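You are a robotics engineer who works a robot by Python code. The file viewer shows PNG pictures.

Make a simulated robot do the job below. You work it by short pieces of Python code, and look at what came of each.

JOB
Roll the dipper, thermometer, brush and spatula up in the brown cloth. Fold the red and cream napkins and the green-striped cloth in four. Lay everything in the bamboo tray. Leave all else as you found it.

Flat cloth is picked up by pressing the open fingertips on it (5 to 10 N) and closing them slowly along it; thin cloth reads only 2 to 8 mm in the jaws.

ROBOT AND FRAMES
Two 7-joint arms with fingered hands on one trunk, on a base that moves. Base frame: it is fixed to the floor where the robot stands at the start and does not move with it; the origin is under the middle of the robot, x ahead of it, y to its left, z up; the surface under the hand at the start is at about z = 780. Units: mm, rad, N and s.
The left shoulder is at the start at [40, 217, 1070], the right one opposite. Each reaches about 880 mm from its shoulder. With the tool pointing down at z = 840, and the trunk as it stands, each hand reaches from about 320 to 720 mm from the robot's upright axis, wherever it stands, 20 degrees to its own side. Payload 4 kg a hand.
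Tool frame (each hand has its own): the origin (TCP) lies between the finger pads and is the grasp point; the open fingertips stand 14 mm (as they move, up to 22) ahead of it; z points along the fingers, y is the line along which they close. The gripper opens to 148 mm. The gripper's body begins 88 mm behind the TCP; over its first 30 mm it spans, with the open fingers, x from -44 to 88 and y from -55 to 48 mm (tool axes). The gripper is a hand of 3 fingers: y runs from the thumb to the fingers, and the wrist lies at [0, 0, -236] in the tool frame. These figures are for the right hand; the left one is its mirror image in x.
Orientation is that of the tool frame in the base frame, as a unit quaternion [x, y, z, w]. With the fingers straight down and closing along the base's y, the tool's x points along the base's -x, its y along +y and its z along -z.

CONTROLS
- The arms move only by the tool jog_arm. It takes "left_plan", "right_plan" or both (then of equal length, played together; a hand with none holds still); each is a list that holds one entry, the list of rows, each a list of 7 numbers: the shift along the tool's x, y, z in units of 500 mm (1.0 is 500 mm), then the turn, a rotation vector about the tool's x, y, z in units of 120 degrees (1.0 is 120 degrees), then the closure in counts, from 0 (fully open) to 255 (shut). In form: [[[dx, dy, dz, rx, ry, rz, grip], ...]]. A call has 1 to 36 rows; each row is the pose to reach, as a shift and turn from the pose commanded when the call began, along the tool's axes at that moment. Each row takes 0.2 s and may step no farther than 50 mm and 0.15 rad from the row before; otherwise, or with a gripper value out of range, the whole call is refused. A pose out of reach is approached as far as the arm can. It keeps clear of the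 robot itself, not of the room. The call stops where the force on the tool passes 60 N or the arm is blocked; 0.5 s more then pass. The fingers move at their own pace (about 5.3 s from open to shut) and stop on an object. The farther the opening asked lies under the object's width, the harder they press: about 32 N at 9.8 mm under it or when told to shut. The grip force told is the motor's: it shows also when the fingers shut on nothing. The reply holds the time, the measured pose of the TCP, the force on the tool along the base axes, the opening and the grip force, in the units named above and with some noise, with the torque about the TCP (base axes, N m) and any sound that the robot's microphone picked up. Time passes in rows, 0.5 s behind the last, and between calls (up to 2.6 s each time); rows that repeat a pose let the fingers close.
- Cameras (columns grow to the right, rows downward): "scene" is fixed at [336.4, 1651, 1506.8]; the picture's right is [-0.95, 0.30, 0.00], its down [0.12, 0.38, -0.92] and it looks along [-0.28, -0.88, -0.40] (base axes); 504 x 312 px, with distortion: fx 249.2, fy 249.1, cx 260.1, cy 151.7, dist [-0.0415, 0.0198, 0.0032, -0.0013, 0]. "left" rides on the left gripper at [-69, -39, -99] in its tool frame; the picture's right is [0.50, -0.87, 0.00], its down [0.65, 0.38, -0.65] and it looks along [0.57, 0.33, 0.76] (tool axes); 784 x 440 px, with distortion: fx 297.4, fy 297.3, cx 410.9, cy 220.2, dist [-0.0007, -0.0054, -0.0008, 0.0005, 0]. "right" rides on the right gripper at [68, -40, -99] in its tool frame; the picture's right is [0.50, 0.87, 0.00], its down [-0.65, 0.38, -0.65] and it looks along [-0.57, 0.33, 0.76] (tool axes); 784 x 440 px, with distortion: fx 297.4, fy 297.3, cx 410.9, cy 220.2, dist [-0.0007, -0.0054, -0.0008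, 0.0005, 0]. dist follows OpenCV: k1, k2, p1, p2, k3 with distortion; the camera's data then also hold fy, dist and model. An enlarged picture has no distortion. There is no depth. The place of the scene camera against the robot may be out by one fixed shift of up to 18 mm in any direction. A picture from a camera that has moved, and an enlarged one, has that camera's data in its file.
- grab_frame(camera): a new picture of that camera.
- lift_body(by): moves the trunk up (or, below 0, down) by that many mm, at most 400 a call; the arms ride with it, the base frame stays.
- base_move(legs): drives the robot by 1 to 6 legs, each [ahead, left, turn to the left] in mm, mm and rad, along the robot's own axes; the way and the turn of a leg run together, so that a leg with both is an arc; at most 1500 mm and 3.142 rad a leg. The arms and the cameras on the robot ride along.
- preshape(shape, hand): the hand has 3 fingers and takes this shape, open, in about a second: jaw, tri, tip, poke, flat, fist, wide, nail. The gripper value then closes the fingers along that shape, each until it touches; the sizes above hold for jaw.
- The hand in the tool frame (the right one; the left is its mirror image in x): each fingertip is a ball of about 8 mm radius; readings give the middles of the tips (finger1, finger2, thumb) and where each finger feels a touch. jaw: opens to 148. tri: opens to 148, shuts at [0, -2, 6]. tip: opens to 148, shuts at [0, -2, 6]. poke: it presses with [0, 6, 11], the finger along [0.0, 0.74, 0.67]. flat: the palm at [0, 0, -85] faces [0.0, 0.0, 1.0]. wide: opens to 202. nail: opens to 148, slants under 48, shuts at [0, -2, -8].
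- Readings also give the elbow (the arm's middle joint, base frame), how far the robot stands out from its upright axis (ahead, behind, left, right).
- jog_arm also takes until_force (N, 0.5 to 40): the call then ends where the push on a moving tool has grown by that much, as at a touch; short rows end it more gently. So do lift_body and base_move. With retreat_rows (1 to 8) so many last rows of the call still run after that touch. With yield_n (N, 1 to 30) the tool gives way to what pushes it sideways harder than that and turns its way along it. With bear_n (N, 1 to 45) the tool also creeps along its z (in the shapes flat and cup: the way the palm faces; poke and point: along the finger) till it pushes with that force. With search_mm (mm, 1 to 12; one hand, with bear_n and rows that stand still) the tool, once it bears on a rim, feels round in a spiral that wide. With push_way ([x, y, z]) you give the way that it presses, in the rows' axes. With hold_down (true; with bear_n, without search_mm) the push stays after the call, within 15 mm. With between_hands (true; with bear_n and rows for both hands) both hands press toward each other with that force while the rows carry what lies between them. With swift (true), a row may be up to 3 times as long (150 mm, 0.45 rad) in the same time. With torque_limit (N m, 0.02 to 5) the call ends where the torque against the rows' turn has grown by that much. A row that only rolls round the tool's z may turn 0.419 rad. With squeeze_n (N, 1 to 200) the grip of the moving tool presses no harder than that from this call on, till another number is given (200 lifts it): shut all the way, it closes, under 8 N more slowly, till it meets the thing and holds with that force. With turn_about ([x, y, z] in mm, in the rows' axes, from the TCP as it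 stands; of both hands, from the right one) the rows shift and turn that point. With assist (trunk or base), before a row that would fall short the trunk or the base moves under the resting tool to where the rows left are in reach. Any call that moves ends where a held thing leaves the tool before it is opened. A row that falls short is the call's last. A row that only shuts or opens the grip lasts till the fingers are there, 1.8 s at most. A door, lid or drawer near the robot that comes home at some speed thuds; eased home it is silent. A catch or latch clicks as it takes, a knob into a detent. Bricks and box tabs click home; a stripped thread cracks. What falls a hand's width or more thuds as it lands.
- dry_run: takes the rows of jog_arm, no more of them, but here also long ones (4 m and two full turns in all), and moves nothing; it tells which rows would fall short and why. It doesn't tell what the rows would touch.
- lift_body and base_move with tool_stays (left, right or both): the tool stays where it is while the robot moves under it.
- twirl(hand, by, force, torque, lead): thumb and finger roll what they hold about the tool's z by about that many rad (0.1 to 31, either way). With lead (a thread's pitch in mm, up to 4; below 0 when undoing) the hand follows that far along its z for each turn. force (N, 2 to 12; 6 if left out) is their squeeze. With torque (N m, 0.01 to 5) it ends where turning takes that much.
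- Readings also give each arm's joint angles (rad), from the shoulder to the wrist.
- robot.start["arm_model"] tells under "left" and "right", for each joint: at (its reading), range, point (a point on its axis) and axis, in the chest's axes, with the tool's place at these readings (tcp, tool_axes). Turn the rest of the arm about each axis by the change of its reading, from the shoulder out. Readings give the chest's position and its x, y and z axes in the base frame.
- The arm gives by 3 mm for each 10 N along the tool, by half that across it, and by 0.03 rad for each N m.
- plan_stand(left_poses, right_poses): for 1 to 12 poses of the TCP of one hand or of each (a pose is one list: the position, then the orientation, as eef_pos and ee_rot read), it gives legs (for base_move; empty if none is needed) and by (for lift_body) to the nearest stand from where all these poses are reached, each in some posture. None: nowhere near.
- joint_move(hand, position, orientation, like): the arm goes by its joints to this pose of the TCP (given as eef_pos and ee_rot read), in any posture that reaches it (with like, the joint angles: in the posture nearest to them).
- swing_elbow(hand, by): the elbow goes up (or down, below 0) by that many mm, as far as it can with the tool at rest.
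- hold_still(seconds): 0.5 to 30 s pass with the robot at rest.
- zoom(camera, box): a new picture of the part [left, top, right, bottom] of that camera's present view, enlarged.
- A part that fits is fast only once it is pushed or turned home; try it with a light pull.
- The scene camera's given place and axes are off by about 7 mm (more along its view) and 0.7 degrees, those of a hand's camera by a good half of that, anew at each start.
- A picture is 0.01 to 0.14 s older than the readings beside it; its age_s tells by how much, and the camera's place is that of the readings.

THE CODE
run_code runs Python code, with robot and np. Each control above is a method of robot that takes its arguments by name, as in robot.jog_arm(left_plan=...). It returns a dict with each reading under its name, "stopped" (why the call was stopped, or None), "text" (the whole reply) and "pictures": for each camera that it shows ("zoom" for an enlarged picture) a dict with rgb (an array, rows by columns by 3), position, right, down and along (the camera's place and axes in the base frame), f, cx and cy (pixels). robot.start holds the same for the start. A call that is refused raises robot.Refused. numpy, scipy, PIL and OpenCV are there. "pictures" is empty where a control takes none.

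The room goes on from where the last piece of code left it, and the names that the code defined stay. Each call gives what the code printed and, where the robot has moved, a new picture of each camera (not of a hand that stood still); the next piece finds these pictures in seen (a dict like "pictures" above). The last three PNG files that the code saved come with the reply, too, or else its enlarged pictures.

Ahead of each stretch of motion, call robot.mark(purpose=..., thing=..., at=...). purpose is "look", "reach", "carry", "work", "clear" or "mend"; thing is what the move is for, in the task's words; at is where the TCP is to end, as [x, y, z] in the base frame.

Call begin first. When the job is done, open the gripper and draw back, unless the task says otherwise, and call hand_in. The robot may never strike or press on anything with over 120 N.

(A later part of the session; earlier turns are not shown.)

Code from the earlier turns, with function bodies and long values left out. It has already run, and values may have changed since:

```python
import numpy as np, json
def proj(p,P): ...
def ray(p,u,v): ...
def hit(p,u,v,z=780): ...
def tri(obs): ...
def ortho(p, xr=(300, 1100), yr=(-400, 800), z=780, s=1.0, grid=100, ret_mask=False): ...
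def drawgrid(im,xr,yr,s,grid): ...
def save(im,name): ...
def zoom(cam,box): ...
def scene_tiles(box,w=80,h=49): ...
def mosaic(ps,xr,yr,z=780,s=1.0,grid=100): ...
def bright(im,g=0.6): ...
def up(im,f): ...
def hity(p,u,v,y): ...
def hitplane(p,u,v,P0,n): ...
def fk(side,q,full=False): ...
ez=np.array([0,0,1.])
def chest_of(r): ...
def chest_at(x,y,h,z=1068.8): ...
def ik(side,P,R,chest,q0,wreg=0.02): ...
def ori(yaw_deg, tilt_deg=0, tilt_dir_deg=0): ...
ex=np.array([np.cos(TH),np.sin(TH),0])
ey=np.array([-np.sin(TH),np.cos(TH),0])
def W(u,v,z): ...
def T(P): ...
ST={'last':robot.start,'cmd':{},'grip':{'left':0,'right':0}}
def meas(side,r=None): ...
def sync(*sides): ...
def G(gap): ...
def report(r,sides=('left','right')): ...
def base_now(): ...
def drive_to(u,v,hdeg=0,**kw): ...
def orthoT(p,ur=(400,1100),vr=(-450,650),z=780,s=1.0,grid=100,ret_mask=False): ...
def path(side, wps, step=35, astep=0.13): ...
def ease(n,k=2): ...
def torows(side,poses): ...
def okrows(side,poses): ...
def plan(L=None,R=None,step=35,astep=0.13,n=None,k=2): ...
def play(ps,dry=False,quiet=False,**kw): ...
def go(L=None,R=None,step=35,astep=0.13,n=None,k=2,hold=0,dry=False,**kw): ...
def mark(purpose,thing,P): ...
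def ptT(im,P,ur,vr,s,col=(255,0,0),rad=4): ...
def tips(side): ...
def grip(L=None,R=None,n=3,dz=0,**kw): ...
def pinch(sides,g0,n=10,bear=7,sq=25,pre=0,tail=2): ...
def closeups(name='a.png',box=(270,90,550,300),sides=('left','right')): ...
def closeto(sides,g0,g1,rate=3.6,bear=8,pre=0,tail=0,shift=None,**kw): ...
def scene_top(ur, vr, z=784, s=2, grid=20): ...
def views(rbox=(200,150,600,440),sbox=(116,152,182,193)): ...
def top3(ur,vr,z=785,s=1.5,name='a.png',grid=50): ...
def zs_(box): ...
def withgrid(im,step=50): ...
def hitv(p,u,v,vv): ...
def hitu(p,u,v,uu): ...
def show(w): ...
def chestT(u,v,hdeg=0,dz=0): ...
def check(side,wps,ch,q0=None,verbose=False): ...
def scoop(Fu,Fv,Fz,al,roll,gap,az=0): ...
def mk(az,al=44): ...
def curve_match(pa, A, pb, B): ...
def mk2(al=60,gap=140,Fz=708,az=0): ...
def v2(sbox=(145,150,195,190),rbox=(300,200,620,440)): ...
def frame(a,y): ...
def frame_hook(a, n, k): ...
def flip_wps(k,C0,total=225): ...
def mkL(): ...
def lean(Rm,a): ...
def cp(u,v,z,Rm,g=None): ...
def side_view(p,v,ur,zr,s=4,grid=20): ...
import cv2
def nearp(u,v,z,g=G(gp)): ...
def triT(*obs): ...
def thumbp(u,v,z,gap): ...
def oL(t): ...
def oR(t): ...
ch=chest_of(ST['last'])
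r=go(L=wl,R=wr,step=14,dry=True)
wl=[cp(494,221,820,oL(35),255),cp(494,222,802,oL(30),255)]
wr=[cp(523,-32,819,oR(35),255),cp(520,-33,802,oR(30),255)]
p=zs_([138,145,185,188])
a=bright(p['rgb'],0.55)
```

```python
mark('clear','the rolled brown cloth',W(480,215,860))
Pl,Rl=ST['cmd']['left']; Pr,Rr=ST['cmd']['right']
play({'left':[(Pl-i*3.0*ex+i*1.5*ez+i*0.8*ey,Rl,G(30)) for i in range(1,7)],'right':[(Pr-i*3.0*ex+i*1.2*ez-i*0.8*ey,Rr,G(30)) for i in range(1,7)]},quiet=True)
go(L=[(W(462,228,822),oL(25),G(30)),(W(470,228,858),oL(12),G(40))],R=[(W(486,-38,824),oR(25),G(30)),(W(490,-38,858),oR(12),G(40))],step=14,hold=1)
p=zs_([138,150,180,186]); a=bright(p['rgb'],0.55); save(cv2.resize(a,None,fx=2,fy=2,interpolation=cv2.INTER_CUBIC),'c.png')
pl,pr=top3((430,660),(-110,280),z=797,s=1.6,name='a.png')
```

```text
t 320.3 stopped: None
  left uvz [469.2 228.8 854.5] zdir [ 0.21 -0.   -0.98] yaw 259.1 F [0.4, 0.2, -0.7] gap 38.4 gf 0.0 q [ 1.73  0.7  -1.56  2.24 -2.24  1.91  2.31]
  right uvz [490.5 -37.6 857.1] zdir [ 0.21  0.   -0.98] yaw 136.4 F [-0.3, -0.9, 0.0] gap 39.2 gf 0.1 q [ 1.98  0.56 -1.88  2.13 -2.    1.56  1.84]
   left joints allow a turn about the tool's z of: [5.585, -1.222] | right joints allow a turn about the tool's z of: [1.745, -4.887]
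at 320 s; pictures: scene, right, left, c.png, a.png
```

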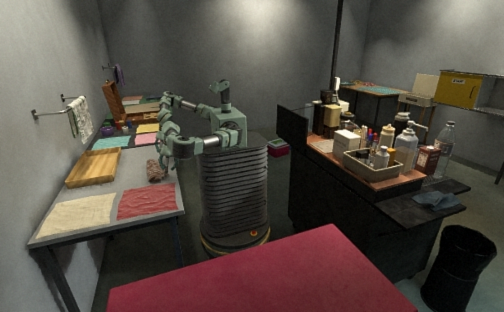

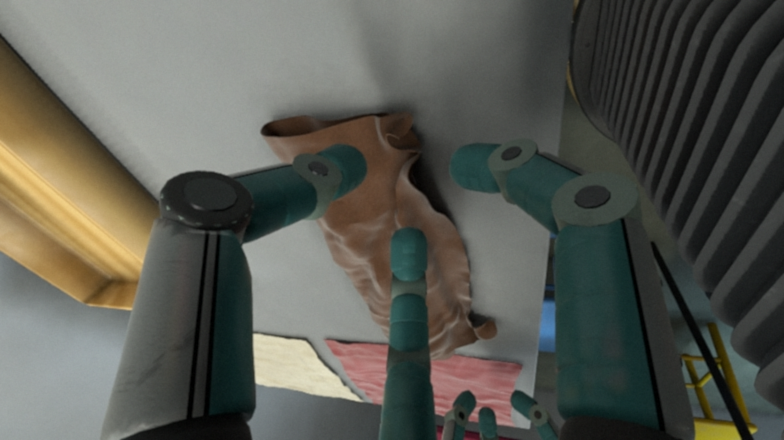

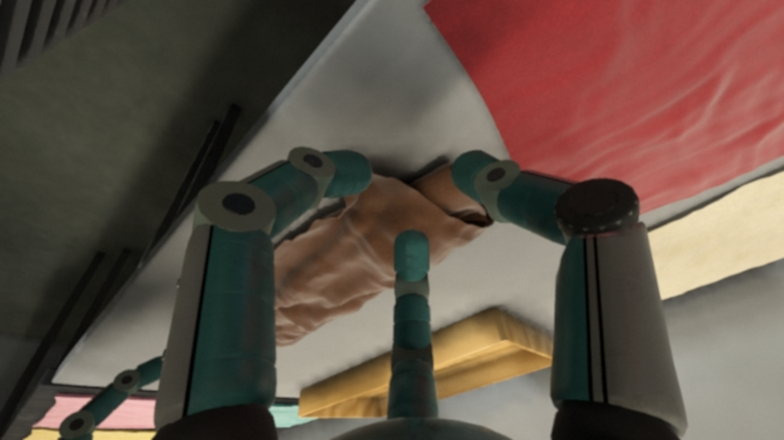

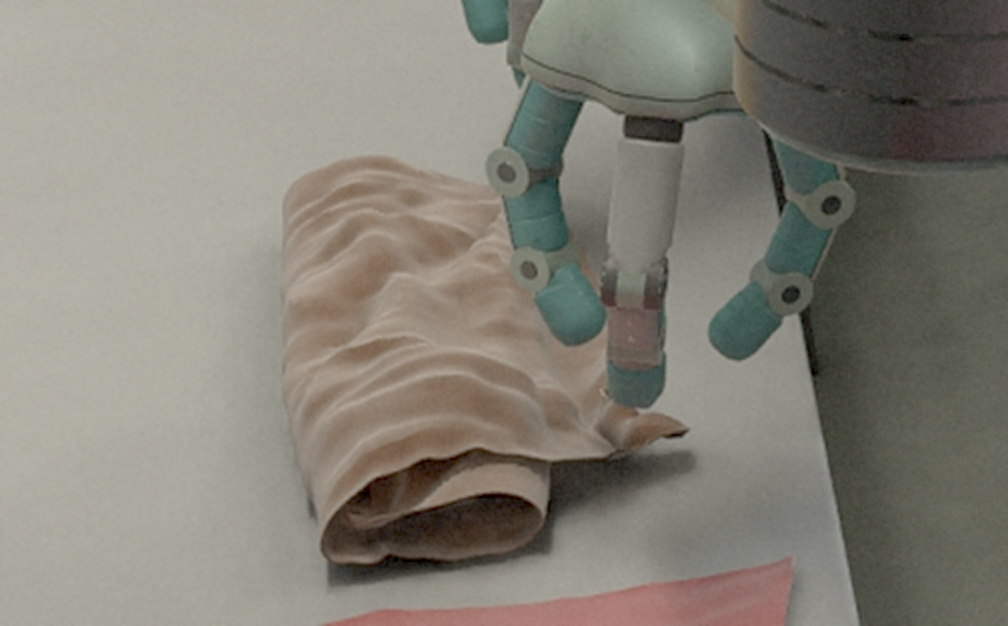

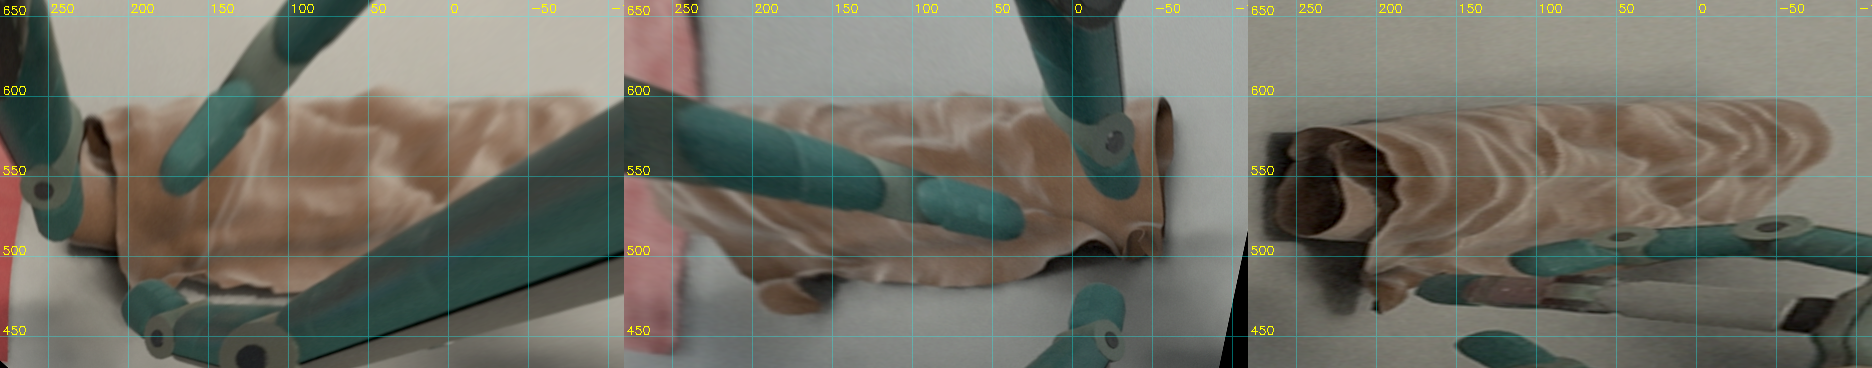

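```python
pl=robot.grab_frame(camera='left')['pictures']['left']
p=zs_([25,170,185,250])
save(bright(np.hstack([orthoT(p,(400,1060),(220,600),z=782,s=1.5,grid=50),orthoT(pl,(400,1060),(220,600),z=782,s=1.5,grid=50)]),0.75),'a.png')
for bu,bv in ((100,300),(120,300),(80,280)):
    ch=chestT(bu,bv,0,-45)
    for yl in (180,300):
        wl=[(W(700,412,850),ori(yl)),(W(700,412,796),ori(yl)),(W(700,412,960),ori(yl)),(W(700,350,930),ori(yl)),(W(700,490,805),ori(yl,15,270))]
        print(bu,bv,'L',yl,check('left',wl,ch))
    wr=[(W(450,412,850),ori(120)),(W(450,412,796),ori(120)),(W(450,412,960),ori(120)),(W(450,350,930),ori(120)),(W(450,490,805),ori(120,15,270))]
    print(bu,bv,'R',check('right',wr,ch))
```

```text
100 300 L 180 (np.float64(0.0), np.float64(0.52))
100 300 L 300 (np.float64(0.0), np.float64(0.53))
100 300 R (np.float64(21.2), np.float64(0.03))
120 300 L 180 (np.float64(0.0), np.float64(0.58))
120 300 L 300 (np.float64(0.0), np.float64(0.58))
120 300 R (np.float64(22.6), np.float64(0.03))
80 280 L 180 (np.float64(0.0), np.float64(0.51))
80 280 L 300 (np.float64(0.0), np.float64(0.51))
80 280 R (np.float64(35.5), np.float64(0.03))
at 320 s; pictures: a.png
```

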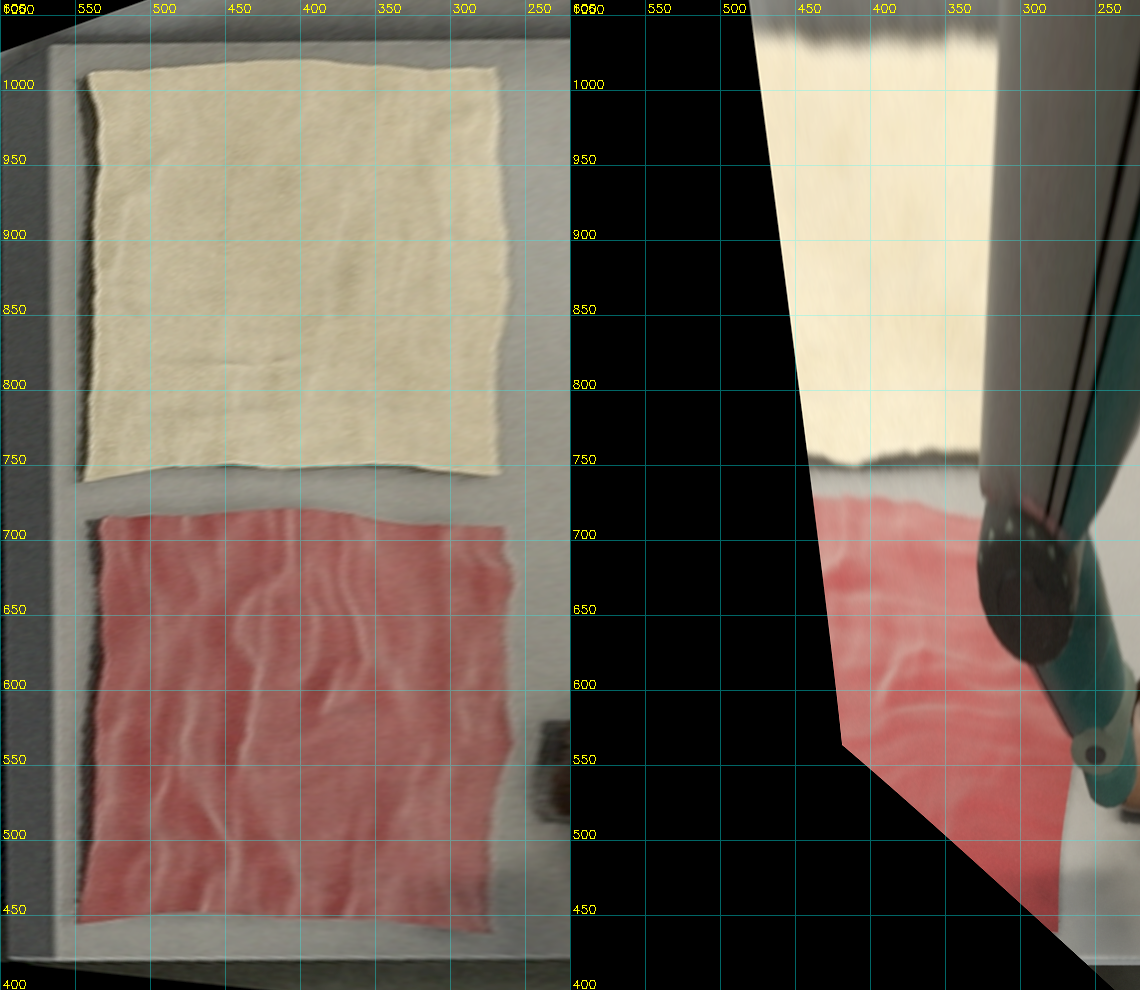

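```python
ch=chestT(100,300,0,-45)
wl=[(W(690,401,850),ori(180)),(W(690,401,796),ori(180)),(W(690,401,905),ori(180)),(W(690,455,900),ori(180)),(W(690,340,803),ori(180,15,90))]
wr=[(W(472,410,850),ori(120)),(W(472,410,796),ori(120)),(W(472,410,905),ori(120)),(W(472,455,900),ori(120)),(W(472,340,803),ori(120,15,90))]
print(check('left',wl,ch,verbose=True),check('right',wr,ch,verbose=True))
mark('reach','middle line of the red napkin',W(690,401,815))
drive_to(100,300,0)
RL=ori(177.5); RR=ori(117.5)
wl=[(W(620,440,865),ori(225),G(80)),(W(690,401,835),RL,G(80))]
wr=[(W(500,300,870),ori(125),G(80)),(W(472,410,835),RR,G(80))]
r=go(L=wl,R=wr,dry=True)
if 'every row' in r['text']:
    go(L=wl,R=wr,hold=1,squeeze_n=5)
    pl,pr=top3((400,800),(220,600),z=783,s=1.6,name='a.png')
```

```text
[ 1.76  0.31 -1.73  1.21 -1.96  1.87  0.29] 0.0 0.0 elbow [ 492.  598. 1088.]
   [ 1.66  0.31 -1.73  1.23 -2.    1.78  0.35] 0.0 0.0 elbow [ 495.  600. 1054.]
   [ 1.86  0.29 -1.74  1.15 -1.93  1.96  0.21] 0.0 0.0 elbow [ 485.  590. 1122.]
   [ 1.86  0.4  -1.76  1.22 -1.93  1.95  0.16] 0.0 0.0 elbow [ 474.  632. 1120.]
   [ 1.72 -0.02 -1.89  0.96 -2.06  1.96  0.3 ] 0.0 0.0 elbow [ 502.  482. 1070.]
   [ 1.86 -0.06 -1.69  1.72 -1.81  1.68  2.28] 0.0 0.0 elbow [ 489.  134. 1125.]
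   [ 1.76 -0.07 -1.75  1.74 -1.89  1.61  2.34] 0.0 0.0 elbow [ 497.  137. 1088.]
   [ 1.95 -0.05 -1.62  1.67 -1.74  1.77  2.19] 0.0 0.0 elbow [ 478.  131. 1159.]
   [ 1.94 -0.18 -1.63  1.52 -1.74  1.77  2.16] 0.0 0.0 elbow [ 470.  176. 1153.]
   [ 1.64  0.31 -1.64  2.08 -2.01  1.47  2.4 ] 0.0 0.0 elbow [ 496.    1. 1050.]
(np.float64(0.0), np.float64(0.39)) (np.float64(0.0), np.float64(0.23))
base uv [106.7 296.3] head 0.13
t 322.4 stopped: None
  left uvz [530.3 449.1 853.5] zdir [ 0.21 -0.   -0.98] yaw 259.1 F [0.3, 0.0, 0.4] gap 38.6 gf 0.1 q [ 1.73  0.7  -1.57  2.24 -2.24  1.91  2.3 ]
  right uvz [550.7 181.8 857.8] zdir [ 0.21  0.   -0.98] yaw 136.4 F [-0.5, -1.1, -0.6] gap 39.2 gf 0.0 q [ 1.99  0.56 -1.9   2.13 -1.99  1.54  1.84]
DRY 15 every row is in reach
left fingertips at the last pose, as now bent (base frame): [[645.0, 471.0, 830.0], [646.0, 423.0, 830.0], [688.0, 448.0, 830.0]]
right fingertips at the last pose, as now bent (base frame): [[414.0, 441.0, 830.0], [455.0, 466.0, 830.0], [456.0, 418.0, 830.0]]
t 326.1 stopped: None
  left uvz [690.1 400.2 835.2] zdir [-0. -0. -1.] yaw 177.6 F [-0.2, 0.0, 0.3] gap 78.7 gf 0.0 q [ 1.77  0.32 -1.8   1.27 -1.89  1.77  0.33]
  right uvz [472.  409.8 835.3] zdir [ 0.  0. -1.] yaw 117.4 F [0.3, -0.8, -1.2] gap 79.8 gf 0.0 q [ 1.84 -0.06 -1.72  1.76 -1.83  1.63  2.38]
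   left joints allow a turn about the tool's z of: [3.316, -2.793] | right joints allow a turn about the tool's z of: [0.698, -5.411]
at 326 s; pictures: scene, right, left, a.png
```

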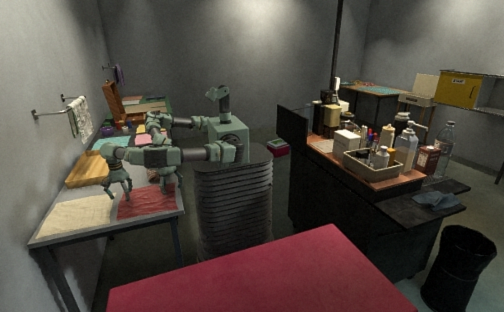

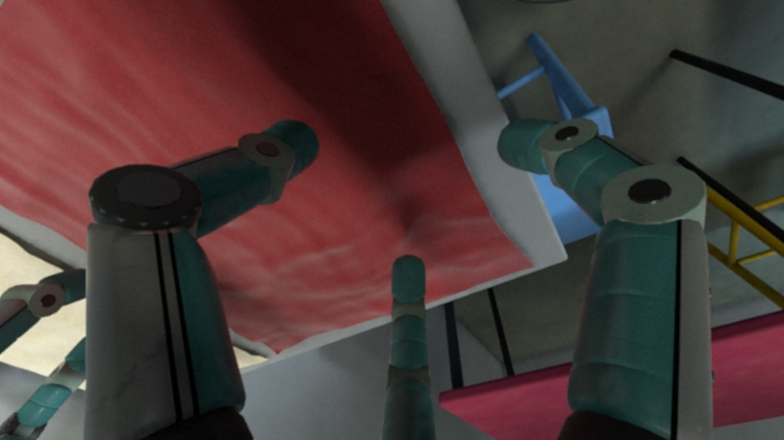

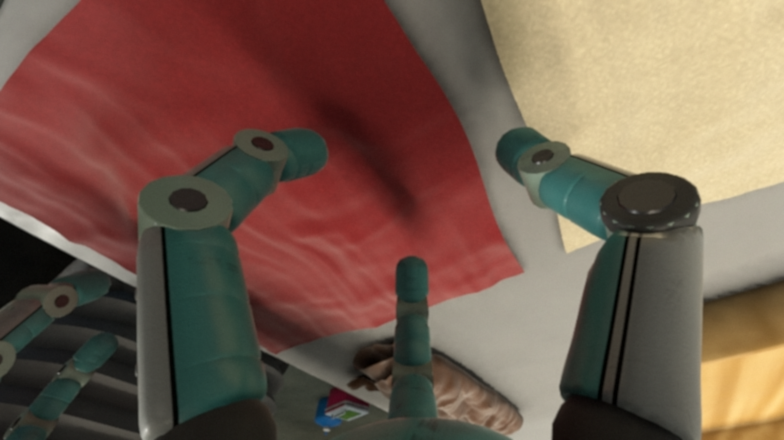

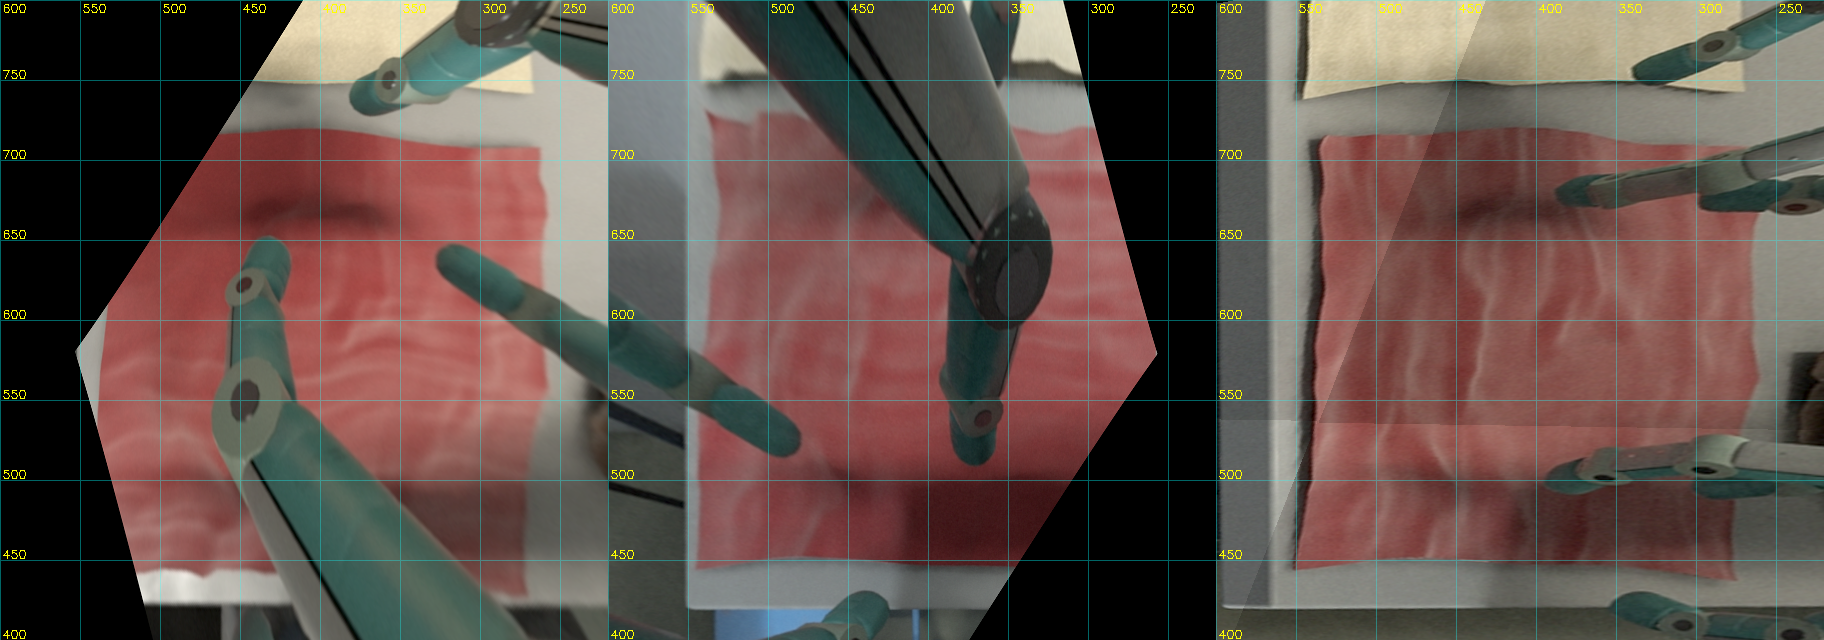

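```python
go(L=[(W(686,399,798),RL,G(80))],R=[(W(473,409.5,798),RR,G(80))],step=12,quiet=True)
r=grip(L=G(80),R=G(80),n=4,bear_n=7,squeeze_n=5)
t0=r['time_s']
r=grip(L=255,R=255,n=4,bear_n=7,squeeze_n=5)
print(r['time_s']-t0,[T(t).round(0) for t in tips('left')],[T(t).round(0) for t in tips('right')])
p=zs_([100,160,190,235]); a=bright(p['rgb'],0.65); save(cv2.resize(a,None,fx=2.4,fy=2.4,interpolation=cv2.INTER_CUBIC),'c.png')
```

```text
t 329.8 stopped: None
  left uvz [686.  397.4 795. ] zdir [-0.  0. -1.] yaw 177.7 F [0.1, 0.4, 7.1] gap 79.2 gf 0.1 q [ 1.7   0.32 -1.8   1.29 -1.92  1.71  0.38]
  right uvz [472.9 409.4 795.2] zdir [ 0.    0.01 -1.  ] yaw 117.4 F [0.0, 0.0, 7.7] gap 79.8 gf 0.1 q [ 1.76 -0.07 -1.77  1.76 -1.89  1.58  2.42]
   left_mean force: [0.12, 0.16, 5.05] | right_mean force: [-0.17, -0.43, 5.4] | right_touch: [[43.7, 21.5, 15.5], -, -] | left joints allow a turn about the tool's z of: [3.316, -2.967] | right joints allow a turn about the tool's z of: [1.047, -5.411]
t 335.4 stopped: None
  left uvz [685.3 397.7 794.8] zdir [-0.  0. -1.] yaw 177.7 F [-2.6, 0.8, 7.3] gap 2.0 gf 5.8 q [ 1.7   0.32 -1.8   1.3  -1.92  1.7   0.38]
  right uvz [474.2 409.3 793.7] zdir [ 0.01  0.   -1.  ] yaw 117.4 F [3.0, -0.7, 6.4] gap 27.7 gf 5.2 q [ 1.76 -0.07 -1.77  1.76 -1.9   1.58  2.42]
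   left_mean force: [-2.32, 0.85, 6.75] | right_mean force: [2.42, -0.58, 5.55] | left joints allow a turn about the tool's z of: [3.316, -2.967] | right joints allow a turn about the tool's z of: [1.047, -5.411]
5.599999999999966 [array([675., 411., 789.]), array([675., 384., 789.]), array([683., 398., 789.])] [array([483., 409., 792.]), array([491., 434., 790.]), array([484., 389., 790.])]
at 335 s; pictures: scene, right, left, c.png
```

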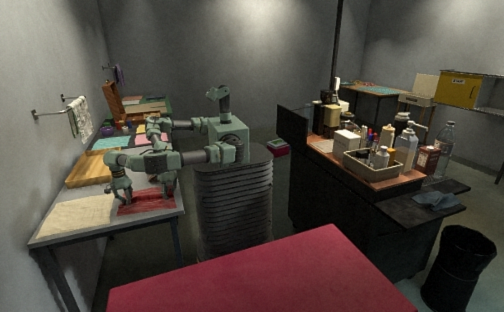

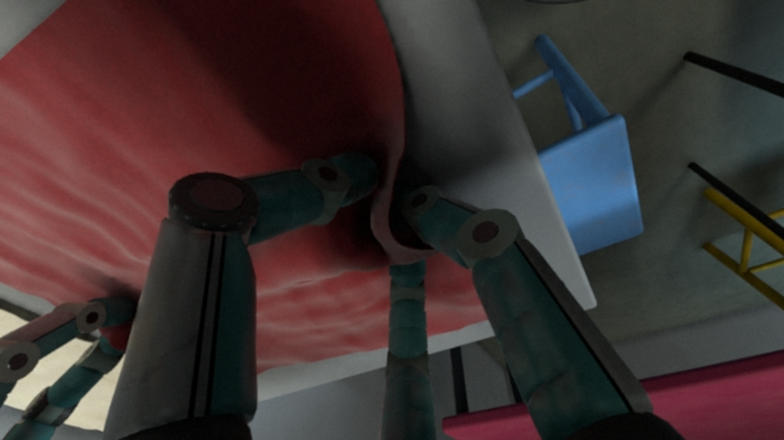

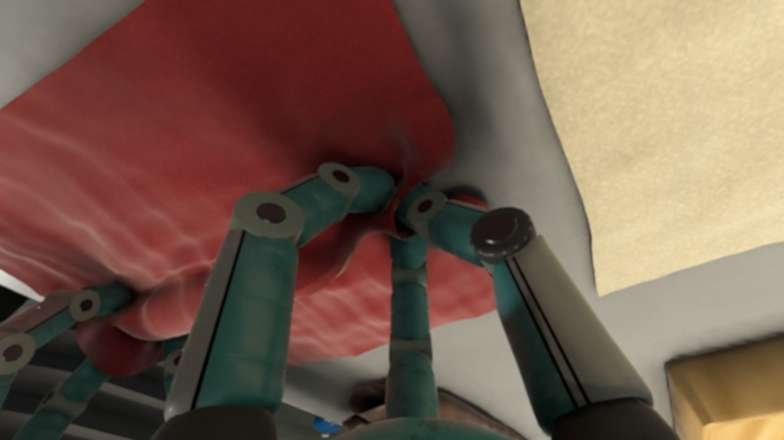

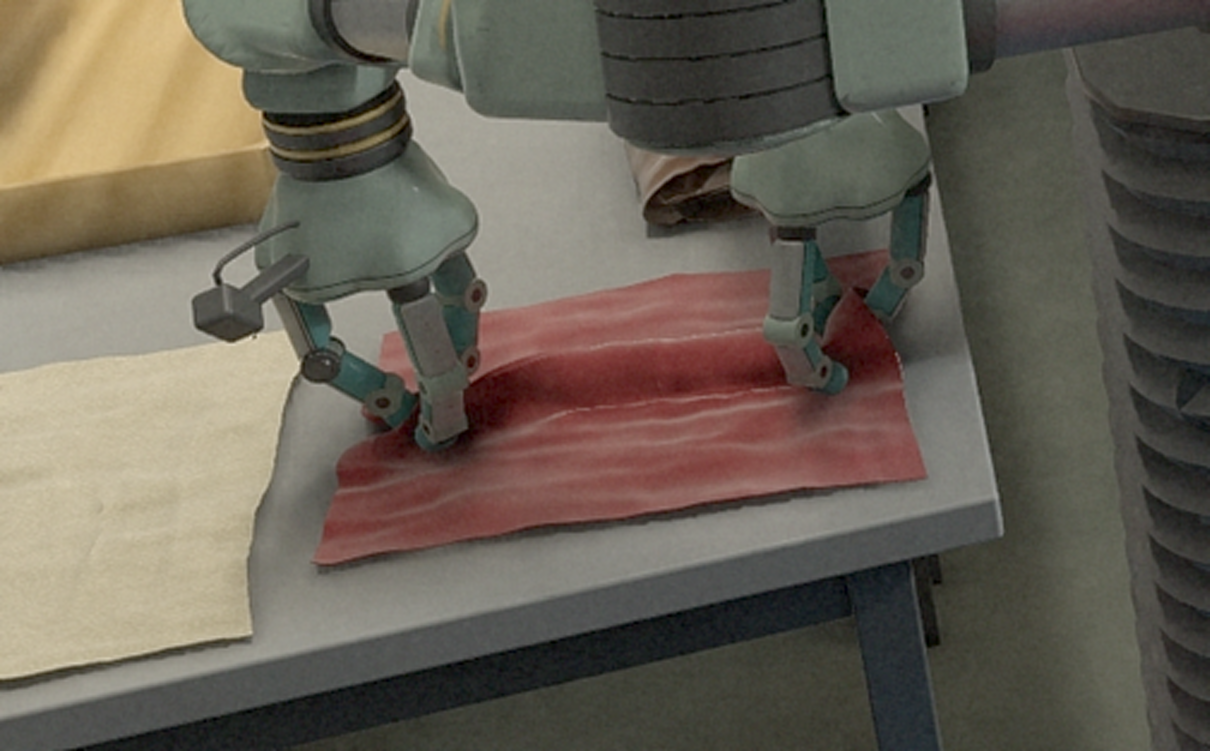

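```python
Pl,Rl=ST['cmd']['left']; Pr,Rr=ST['cmd']['right']
ps={'left':[(Pl-min(i,8)*0.7*ex,Rl,255) for i in range(1,13)],'right':[(Pr+min(i,8)*1.3*ex,Rr,255) for i in range(1,13)]}
r=play(ps,bear_n=5,squeeze_n=7)
print([T(t).round(0) for t in tips('left')],[T(t).round(0) for t in tips('right')])
zl=zoom('left',[270,90,570,300]); zr=zoom('right',[260,90,560,300])
save(np.vstack([bright(zl['rgb'],0.55),bright(zr['rgb'],0.5)]),'b.png')
p=zs_([100,160,190,235]); a=bright(p['rgb'],0.65); save(cv2.resize(a,None,fx=2.4,fy=2.4,interpolation=cv2.INTER_CUBIC),'c.png')
```

```text
t 338.2 stopped: None
  left uvz [680.5 397.5 794.8] zdir [-0. -0. -1.] yaw 177.6 F [0.9, -0.1, 4.6] gap 2.5 gf 7.4 q [ 1.7   0.34 -1.8   1.33 -1.93  1.7   0.41]
  right uvz [482.9 409.2 792.6] zdir [ 0. -0. -1.] yaw 117.4 F [-1.7, -0.7, 4.8] gap 18.5 gf 6.7 q [ 1.76 -0.07 -1.78  1.73 -1.89  1.58  2.39]
   left_mean force: [1.19, -0.12, 4.66] | right_mean force: [-1.78, -0.59, 5.09] | left joints allow a turn about the tool's z of: [3.316, -2.967] | right joints allow a turn about the tool's z of: [1.222, -5.411]
[array([671., 411., 789.]), array([671., 384., 790.]), array([680., 398., 790.])] [array([492., 411., 793.]), array([495., 426., 790.]), array([490., 396., 790.])]
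at 338 s; pictures: scene, right, left, b.png, c.png
```

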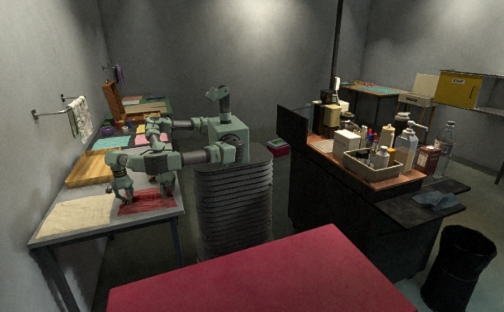

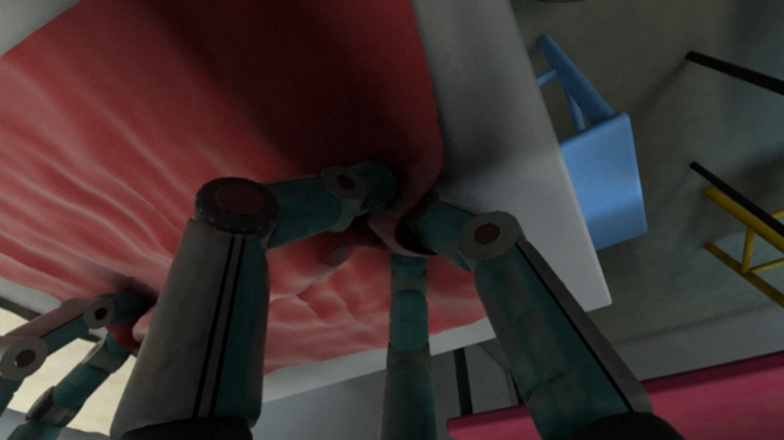

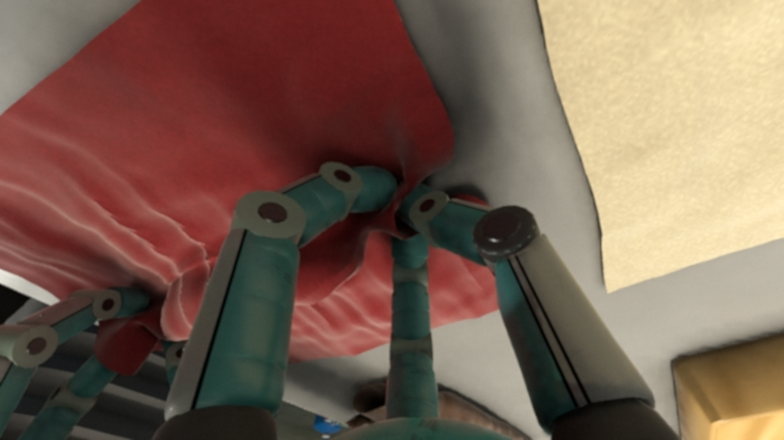

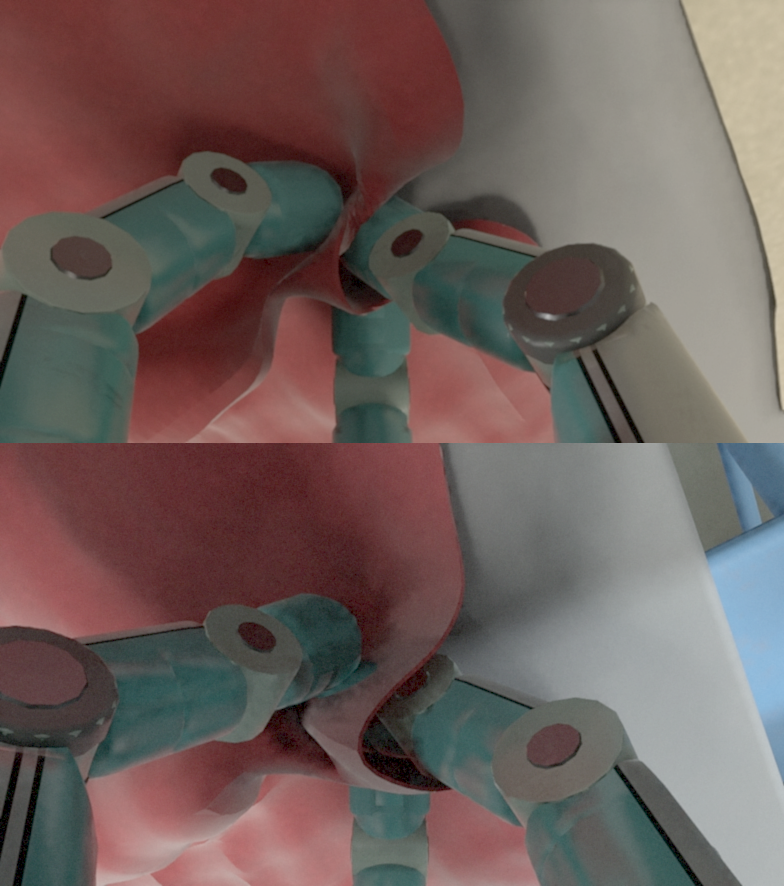

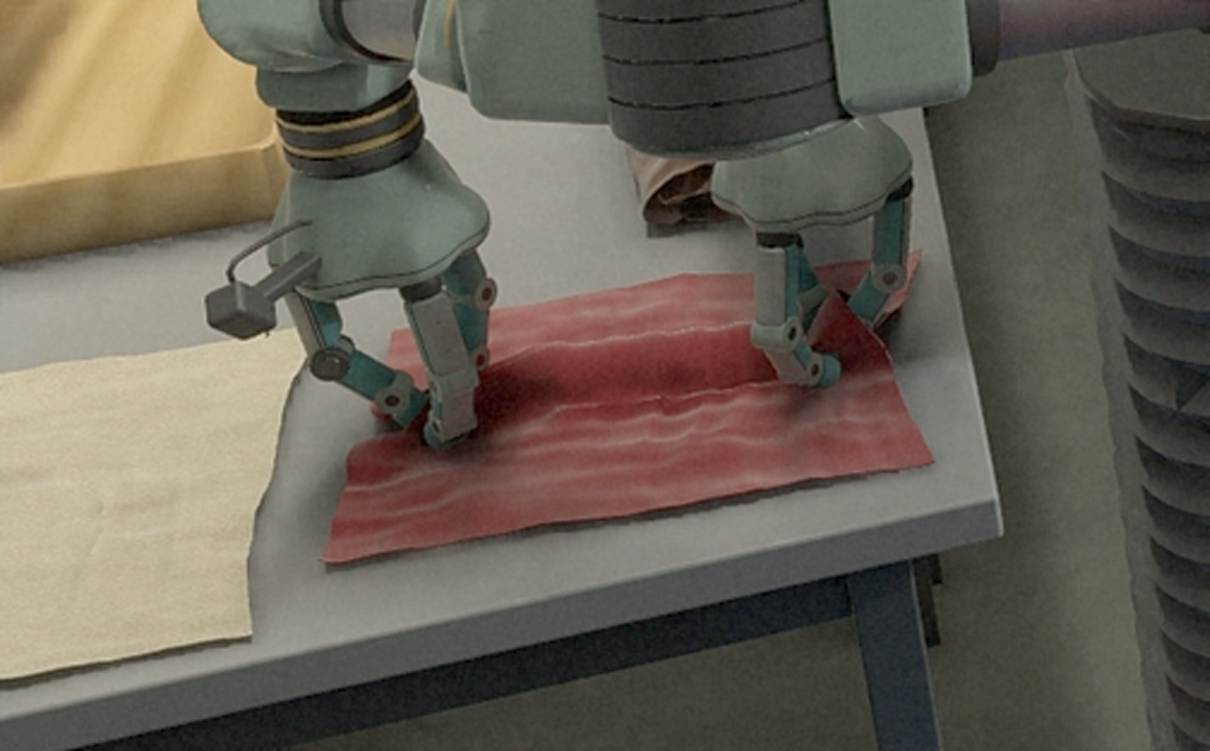

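```python
mark('work','fold the red napkin in half',W(684,340,803))
r=grip(L=255,R=255,n=2,squeeze_n=9,quiet=True)
go(L=[(W(683,400,820),RL,255),(W(684,420,870),RL,255),(W(684,450,912),RL,255)],R=[(W(480,410,820),RR,255),(W(478,426,870),RR,255),(W(477,452,912),RR,255)],step=16,hold=1)
p=zs_([95,145,185,235]); a=bright(p['rgb'],0.65); save(cv2.resize(a,None,fx=2.4,fy=2.4,interpolation=cv2.INTER_CUBIC),'c.png')
```

```text
t 341.8 stopped: None
  left uvz [684.  450.2 909.5] zdir [-0. -0. -1.] yaw 177.7 F [-0.6, 0.4, -0.3] gap 2.5 gf 9.0 q [ 1.92  0.42 -1.83  1.29 -1.84  1.89  0.19]
  right uvz [477.4 452.2 910.2] zdir [ 0.  0. -1.] yaw 117.4 F [-0.1, -1.2, -1.6] gap 17.9 gf 9.0 q [ 1.97 -0.17 -1.64  1.54 -1.72  1.75  2.22]
   left joints allow a turn about the tool's z of: [3.142, -3.316] | right joints allow a turn about the tool's z of: [1.222, -5.061]
at 342 s; pictures: scene, right, left, c.png
```

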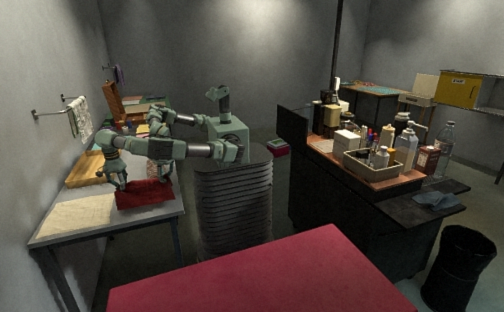

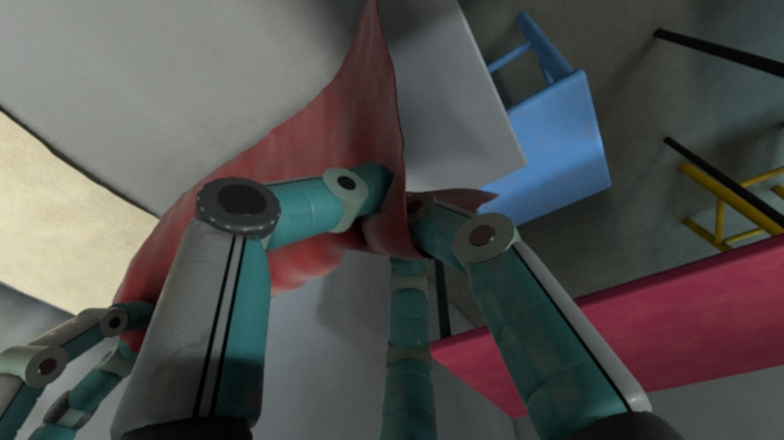

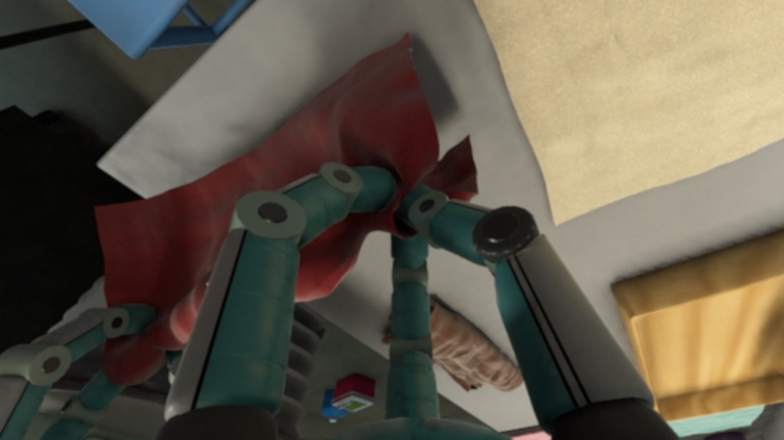

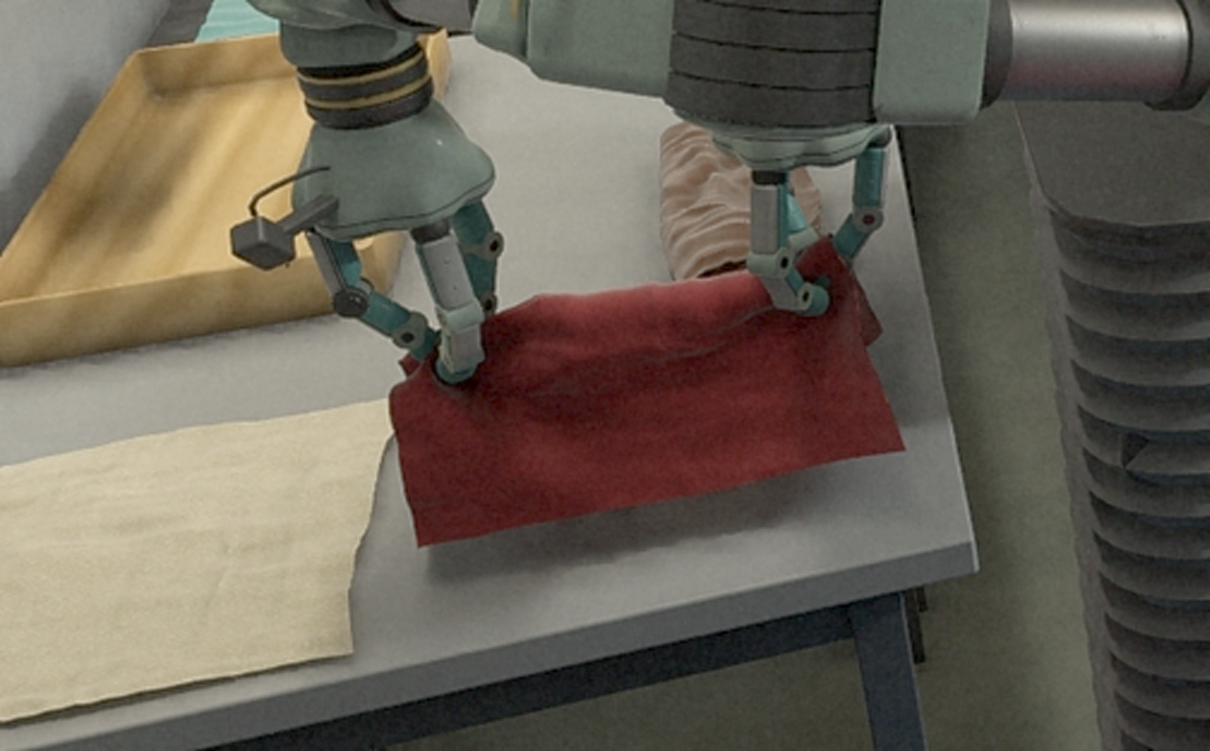

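```python
pl=robot.grab_frame(camera='left')['pictures']['left'];pr=robot.grab_frame(camera='right')['pictures']['right']
print('LN',triT((pl,95,206),(p,905/2.4,449/2.4)),triT((pr,497,190),(p,905/2.4,449/2.4)))
print('LF',triT((pl,410,33),(p,418/2.4,546/2.4)))
for u in (700,715,730): print('RF if u',u,T(hitu(pl,469,135,u)).round(0))
for u in (440,455): print('RN if u',u,T(hitu(pr,373,0,u)).round(0), T(hitu(p,880/2.4,335/2.4,u)).round(0))
for (x,y) in ((330,85),(275,127),(210,170),(165,212)):
    print([T(hit(pr,x,y,z)).round(0) for z in (800,815)])
save(np.vstack([bright(pl['rgb'],0.6),bright(pr['rgb'],0.6)]),'b.png')
```

```text
LN (array([448.2, 530.2, 831.2]), [np.float64(1.372987324493238), np.float64(1.3729873244932453)]) (array([449. , 527.3, 828. ]), [np.float64(0.15054846805143451), np.float64(0.15054846805132965)])
LF (array([708.7, 491.8, 806.2]), [np.float64(0.2734129733502967), np.float64(0.27341297335040854)])
RF if u 700 [700. 345. 664.]
RF if u 715 [715. 442. 859.]
RF if u 730 [ 730.  540. 1053.]
RN if u 440 [440. 386. 965.] [ 440. 1838. 1634.]
RN if u 455 [455. 387. 847.] [455. 255. 753.]
[array([513., 408., 800.]), array([507., 407., 815.])]
[array([567., 409., 800.]), array([557., 407., 815.])]
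[array([640., 405., 800.]), array([626., 403., 815.])]
[array([715., 409., 800.]), array([695., 407., 815.])]
at 343 s; pictures: b.png
```

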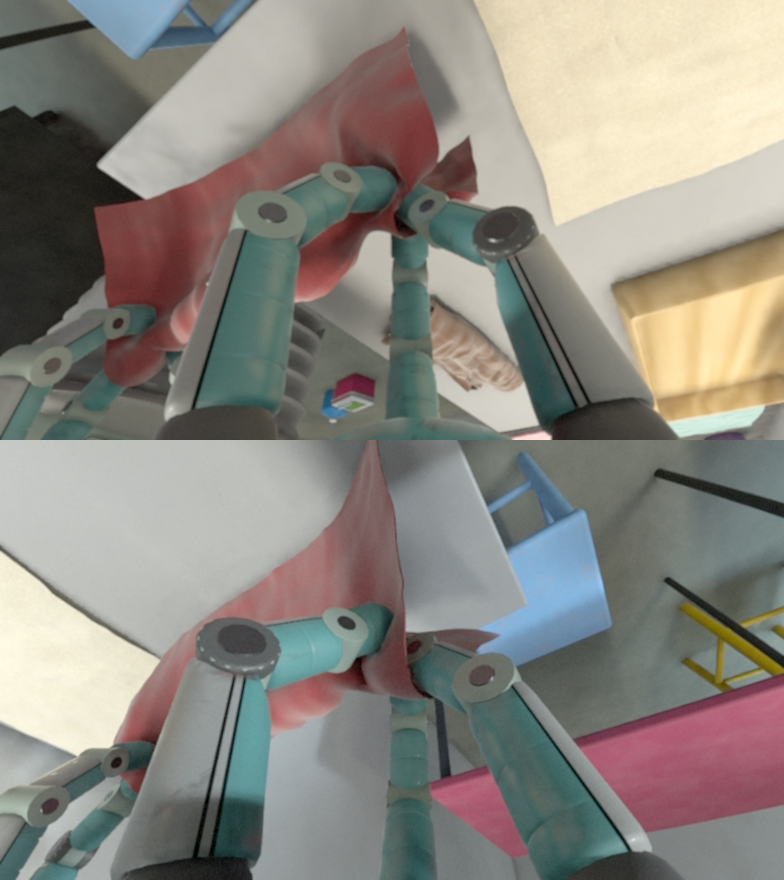

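```python
def fL(t): return ori(177.6,t,90)
def fR(t): return ori(117.4,t,90)
path=[(500,916,18),(532,905,33),(524,880,36),(494,848,36),(464,819,36),(440,805,35),(424,803,35)]
wl=[cp(684,v,z,fL(t),255) for v,z,t in path]; wr=[cp(477,v+2,z,fR(t),255) for v,z,t in path]
ch=chest_of(ST['last'])
print(check('left',wl,ch,verbose=True),check('right',wr,ch,verbose=True))
r=go(L=wl,R=wr,step=16,dry=True)
if 'every row' in r['text']:
    go(L=wl[:4],R=wr[:4],step=16,k=1,squeeze_n=9)
    p=zs_([95,155,185,245]); a=bright(p['rgb'],0.65); save(cv2.resize(a,None,fx=2.4,fy=2.4,interpolation=cv2.INTER_CUBIC),'c.png')
```

```text
[ 2.02  0.31 -2.05  1.24 -1.95  2.02  0.08] 0.0 0.0 elbow [ 470.  603. 1173.]
   [ 2.03  0.23 -2.21  1.26 -2.06  2.08  0.08] 0.0 0.0 elbow [ 476.  574. 1175.]
   [ 1.98  0.18 -2.23  1.25 -2.09  2.07  0.13] 0.0 0.0 elbow [ 484.  558. 1159.]
   [ 1.91  0.12 -2.21  1.21 -2.09  2.06  0.19] 0.0 0.0 elbow [ 494.  535. 1136.]
   [ 1.84  0.05 -2.2   1.15 -2.1   2.05  0.23] 0.0 0.0 elbow [ 501.  509. 1112.]
   [ 1.8   0.   -2.19  1.09 -2.09  2.05  0.24] 0.0 0.0 elbow [ 503.  491. 1099.]
   [ 1.79 -0.04 -2.19  1.05 -2.09  2.06  0.23] 0.0 0.0 elbow [ 502.  476. 1094.]
   [ 1.84 -0.1  -1.5   1.61 -1.8   1.53  2.37] 0.0 0.0 elbow [ 490.  149. 1130.]
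   [ 1.68 -0.04 -1.44  1.73 -1.94  1.32  2.53] 0.0 0.0 elbow [ 505.  126. 1074.]
   [ 1.6   0.01 -1.46  1.8  -2.01  1.25  2.57] 0.0 0.0 elbow [ 509.  108. 1046.]
   [ 1.54  0.1  -1.5   1.89 -2.07  1.22  2.59] 0.0 0.0 elbow [ 510.   77. 1023.]
   [ 1.49  0.18 -1.53  1.97 -2.11  1.19  2.59] 0.0 0.0 elbow [ 507.   46. 1002.]
   [ 1.47  0.24 -1.56  2.01 -2.12  1.18  2.58] 0.0 0.0 elbow [504.  25. 997.]
   [ 1.47  0.28 -1.56  2.05 -2.12  1.18  2.57] 0.0 0.0 elbow [501.   9. 996.]
(np.float64(0.0), np.float64(0.33)) (np.float64(0.0), np.float64(0.3))
Traceback (most recent call last):
  File "code136", line 8, in <module>
    r=go(L=wl,R=wr,step=16,dry=True)
  File "code10", line 56, in go
    ps=plan(L,R,step,astep,n,k)
  File "code10", line 26, in plan
    fs={s:path(s,w,step,astep) for s,w in(('left',L),('right',R)) if w}
          ~~~~^^^^^^^^^^^^^^^^
TypeError: 'list' object is not callable
at 343 s; pictures: none, as the robot has not moved
```

```python
import linecache, ast
src=''.join(linecache.getlines('code10'))
tree=ast.parse(src)
for n in tree.body:
    if isinstance(n,ast.FunctionDef) and n.name=='path':
        print(ast.get_source_segment(src,n)); exec(compile(ast.Module([n],[]),'code10','exec'),globals())
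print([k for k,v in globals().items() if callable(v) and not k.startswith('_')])
r=go(L=wl,R=wr,step=16,dry=True)
if 'every row' in r['text']:
    go(L=wl[:4],R=wr[:4],step=16,k=1,squeeze_n=9)
    p=zs_([95,155,185,245]); a=bright(p['rgb'],0.65); save(cv2.resize(a,None,fx=2.4,fy=2.4,interpolation=cv2.INTER_CUBIC),'c.png')
```

```text
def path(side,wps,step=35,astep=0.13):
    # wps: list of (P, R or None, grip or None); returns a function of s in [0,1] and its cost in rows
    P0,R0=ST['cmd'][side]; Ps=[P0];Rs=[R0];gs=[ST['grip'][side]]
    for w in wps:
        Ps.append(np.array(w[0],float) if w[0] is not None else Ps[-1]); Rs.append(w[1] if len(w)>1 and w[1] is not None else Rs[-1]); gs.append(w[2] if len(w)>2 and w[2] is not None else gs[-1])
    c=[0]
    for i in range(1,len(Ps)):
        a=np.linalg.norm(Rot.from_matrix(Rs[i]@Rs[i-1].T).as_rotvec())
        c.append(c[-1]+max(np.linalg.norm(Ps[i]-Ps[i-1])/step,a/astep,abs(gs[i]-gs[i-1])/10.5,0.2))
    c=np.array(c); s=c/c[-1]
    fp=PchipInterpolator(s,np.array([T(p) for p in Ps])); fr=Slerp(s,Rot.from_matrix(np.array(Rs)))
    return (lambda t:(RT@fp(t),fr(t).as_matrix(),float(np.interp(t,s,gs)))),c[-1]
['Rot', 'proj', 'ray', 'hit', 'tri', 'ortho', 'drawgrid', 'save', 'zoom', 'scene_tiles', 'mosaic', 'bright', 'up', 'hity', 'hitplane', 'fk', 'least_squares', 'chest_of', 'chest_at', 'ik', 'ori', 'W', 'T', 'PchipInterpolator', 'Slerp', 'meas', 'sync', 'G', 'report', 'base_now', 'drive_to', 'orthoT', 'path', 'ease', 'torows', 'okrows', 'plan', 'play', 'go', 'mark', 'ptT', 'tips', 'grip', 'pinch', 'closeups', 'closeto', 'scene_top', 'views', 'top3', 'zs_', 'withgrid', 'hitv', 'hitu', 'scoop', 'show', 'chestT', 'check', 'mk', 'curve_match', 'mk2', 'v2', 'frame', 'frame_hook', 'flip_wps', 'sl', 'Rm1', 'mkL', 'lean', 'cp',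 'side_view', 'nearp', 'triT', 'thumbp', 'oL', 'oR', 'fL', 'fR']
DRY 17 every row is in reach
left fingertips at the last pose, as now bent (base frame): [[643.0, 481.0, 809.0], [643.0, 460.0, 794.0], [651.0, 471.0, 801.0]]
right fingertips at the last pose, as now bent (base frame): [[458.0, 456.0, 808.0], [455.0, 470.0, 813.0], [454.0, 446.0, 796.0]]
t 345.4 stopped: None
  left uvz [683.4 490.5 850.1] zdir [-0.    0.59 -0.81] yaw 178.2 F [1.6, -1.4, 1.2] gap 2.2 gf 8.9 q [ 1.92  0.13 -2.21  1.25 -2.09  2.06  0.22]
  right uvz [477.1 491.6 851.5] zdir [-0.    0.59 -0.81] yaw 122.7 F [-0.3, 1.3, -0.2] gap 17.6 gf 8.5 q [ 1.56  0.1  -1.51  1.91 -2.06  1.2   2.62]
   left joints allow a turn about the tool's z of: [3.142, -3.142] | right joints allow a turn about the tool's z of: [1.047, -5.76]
at 345 s; pictures: scene, right, left, c.png
```

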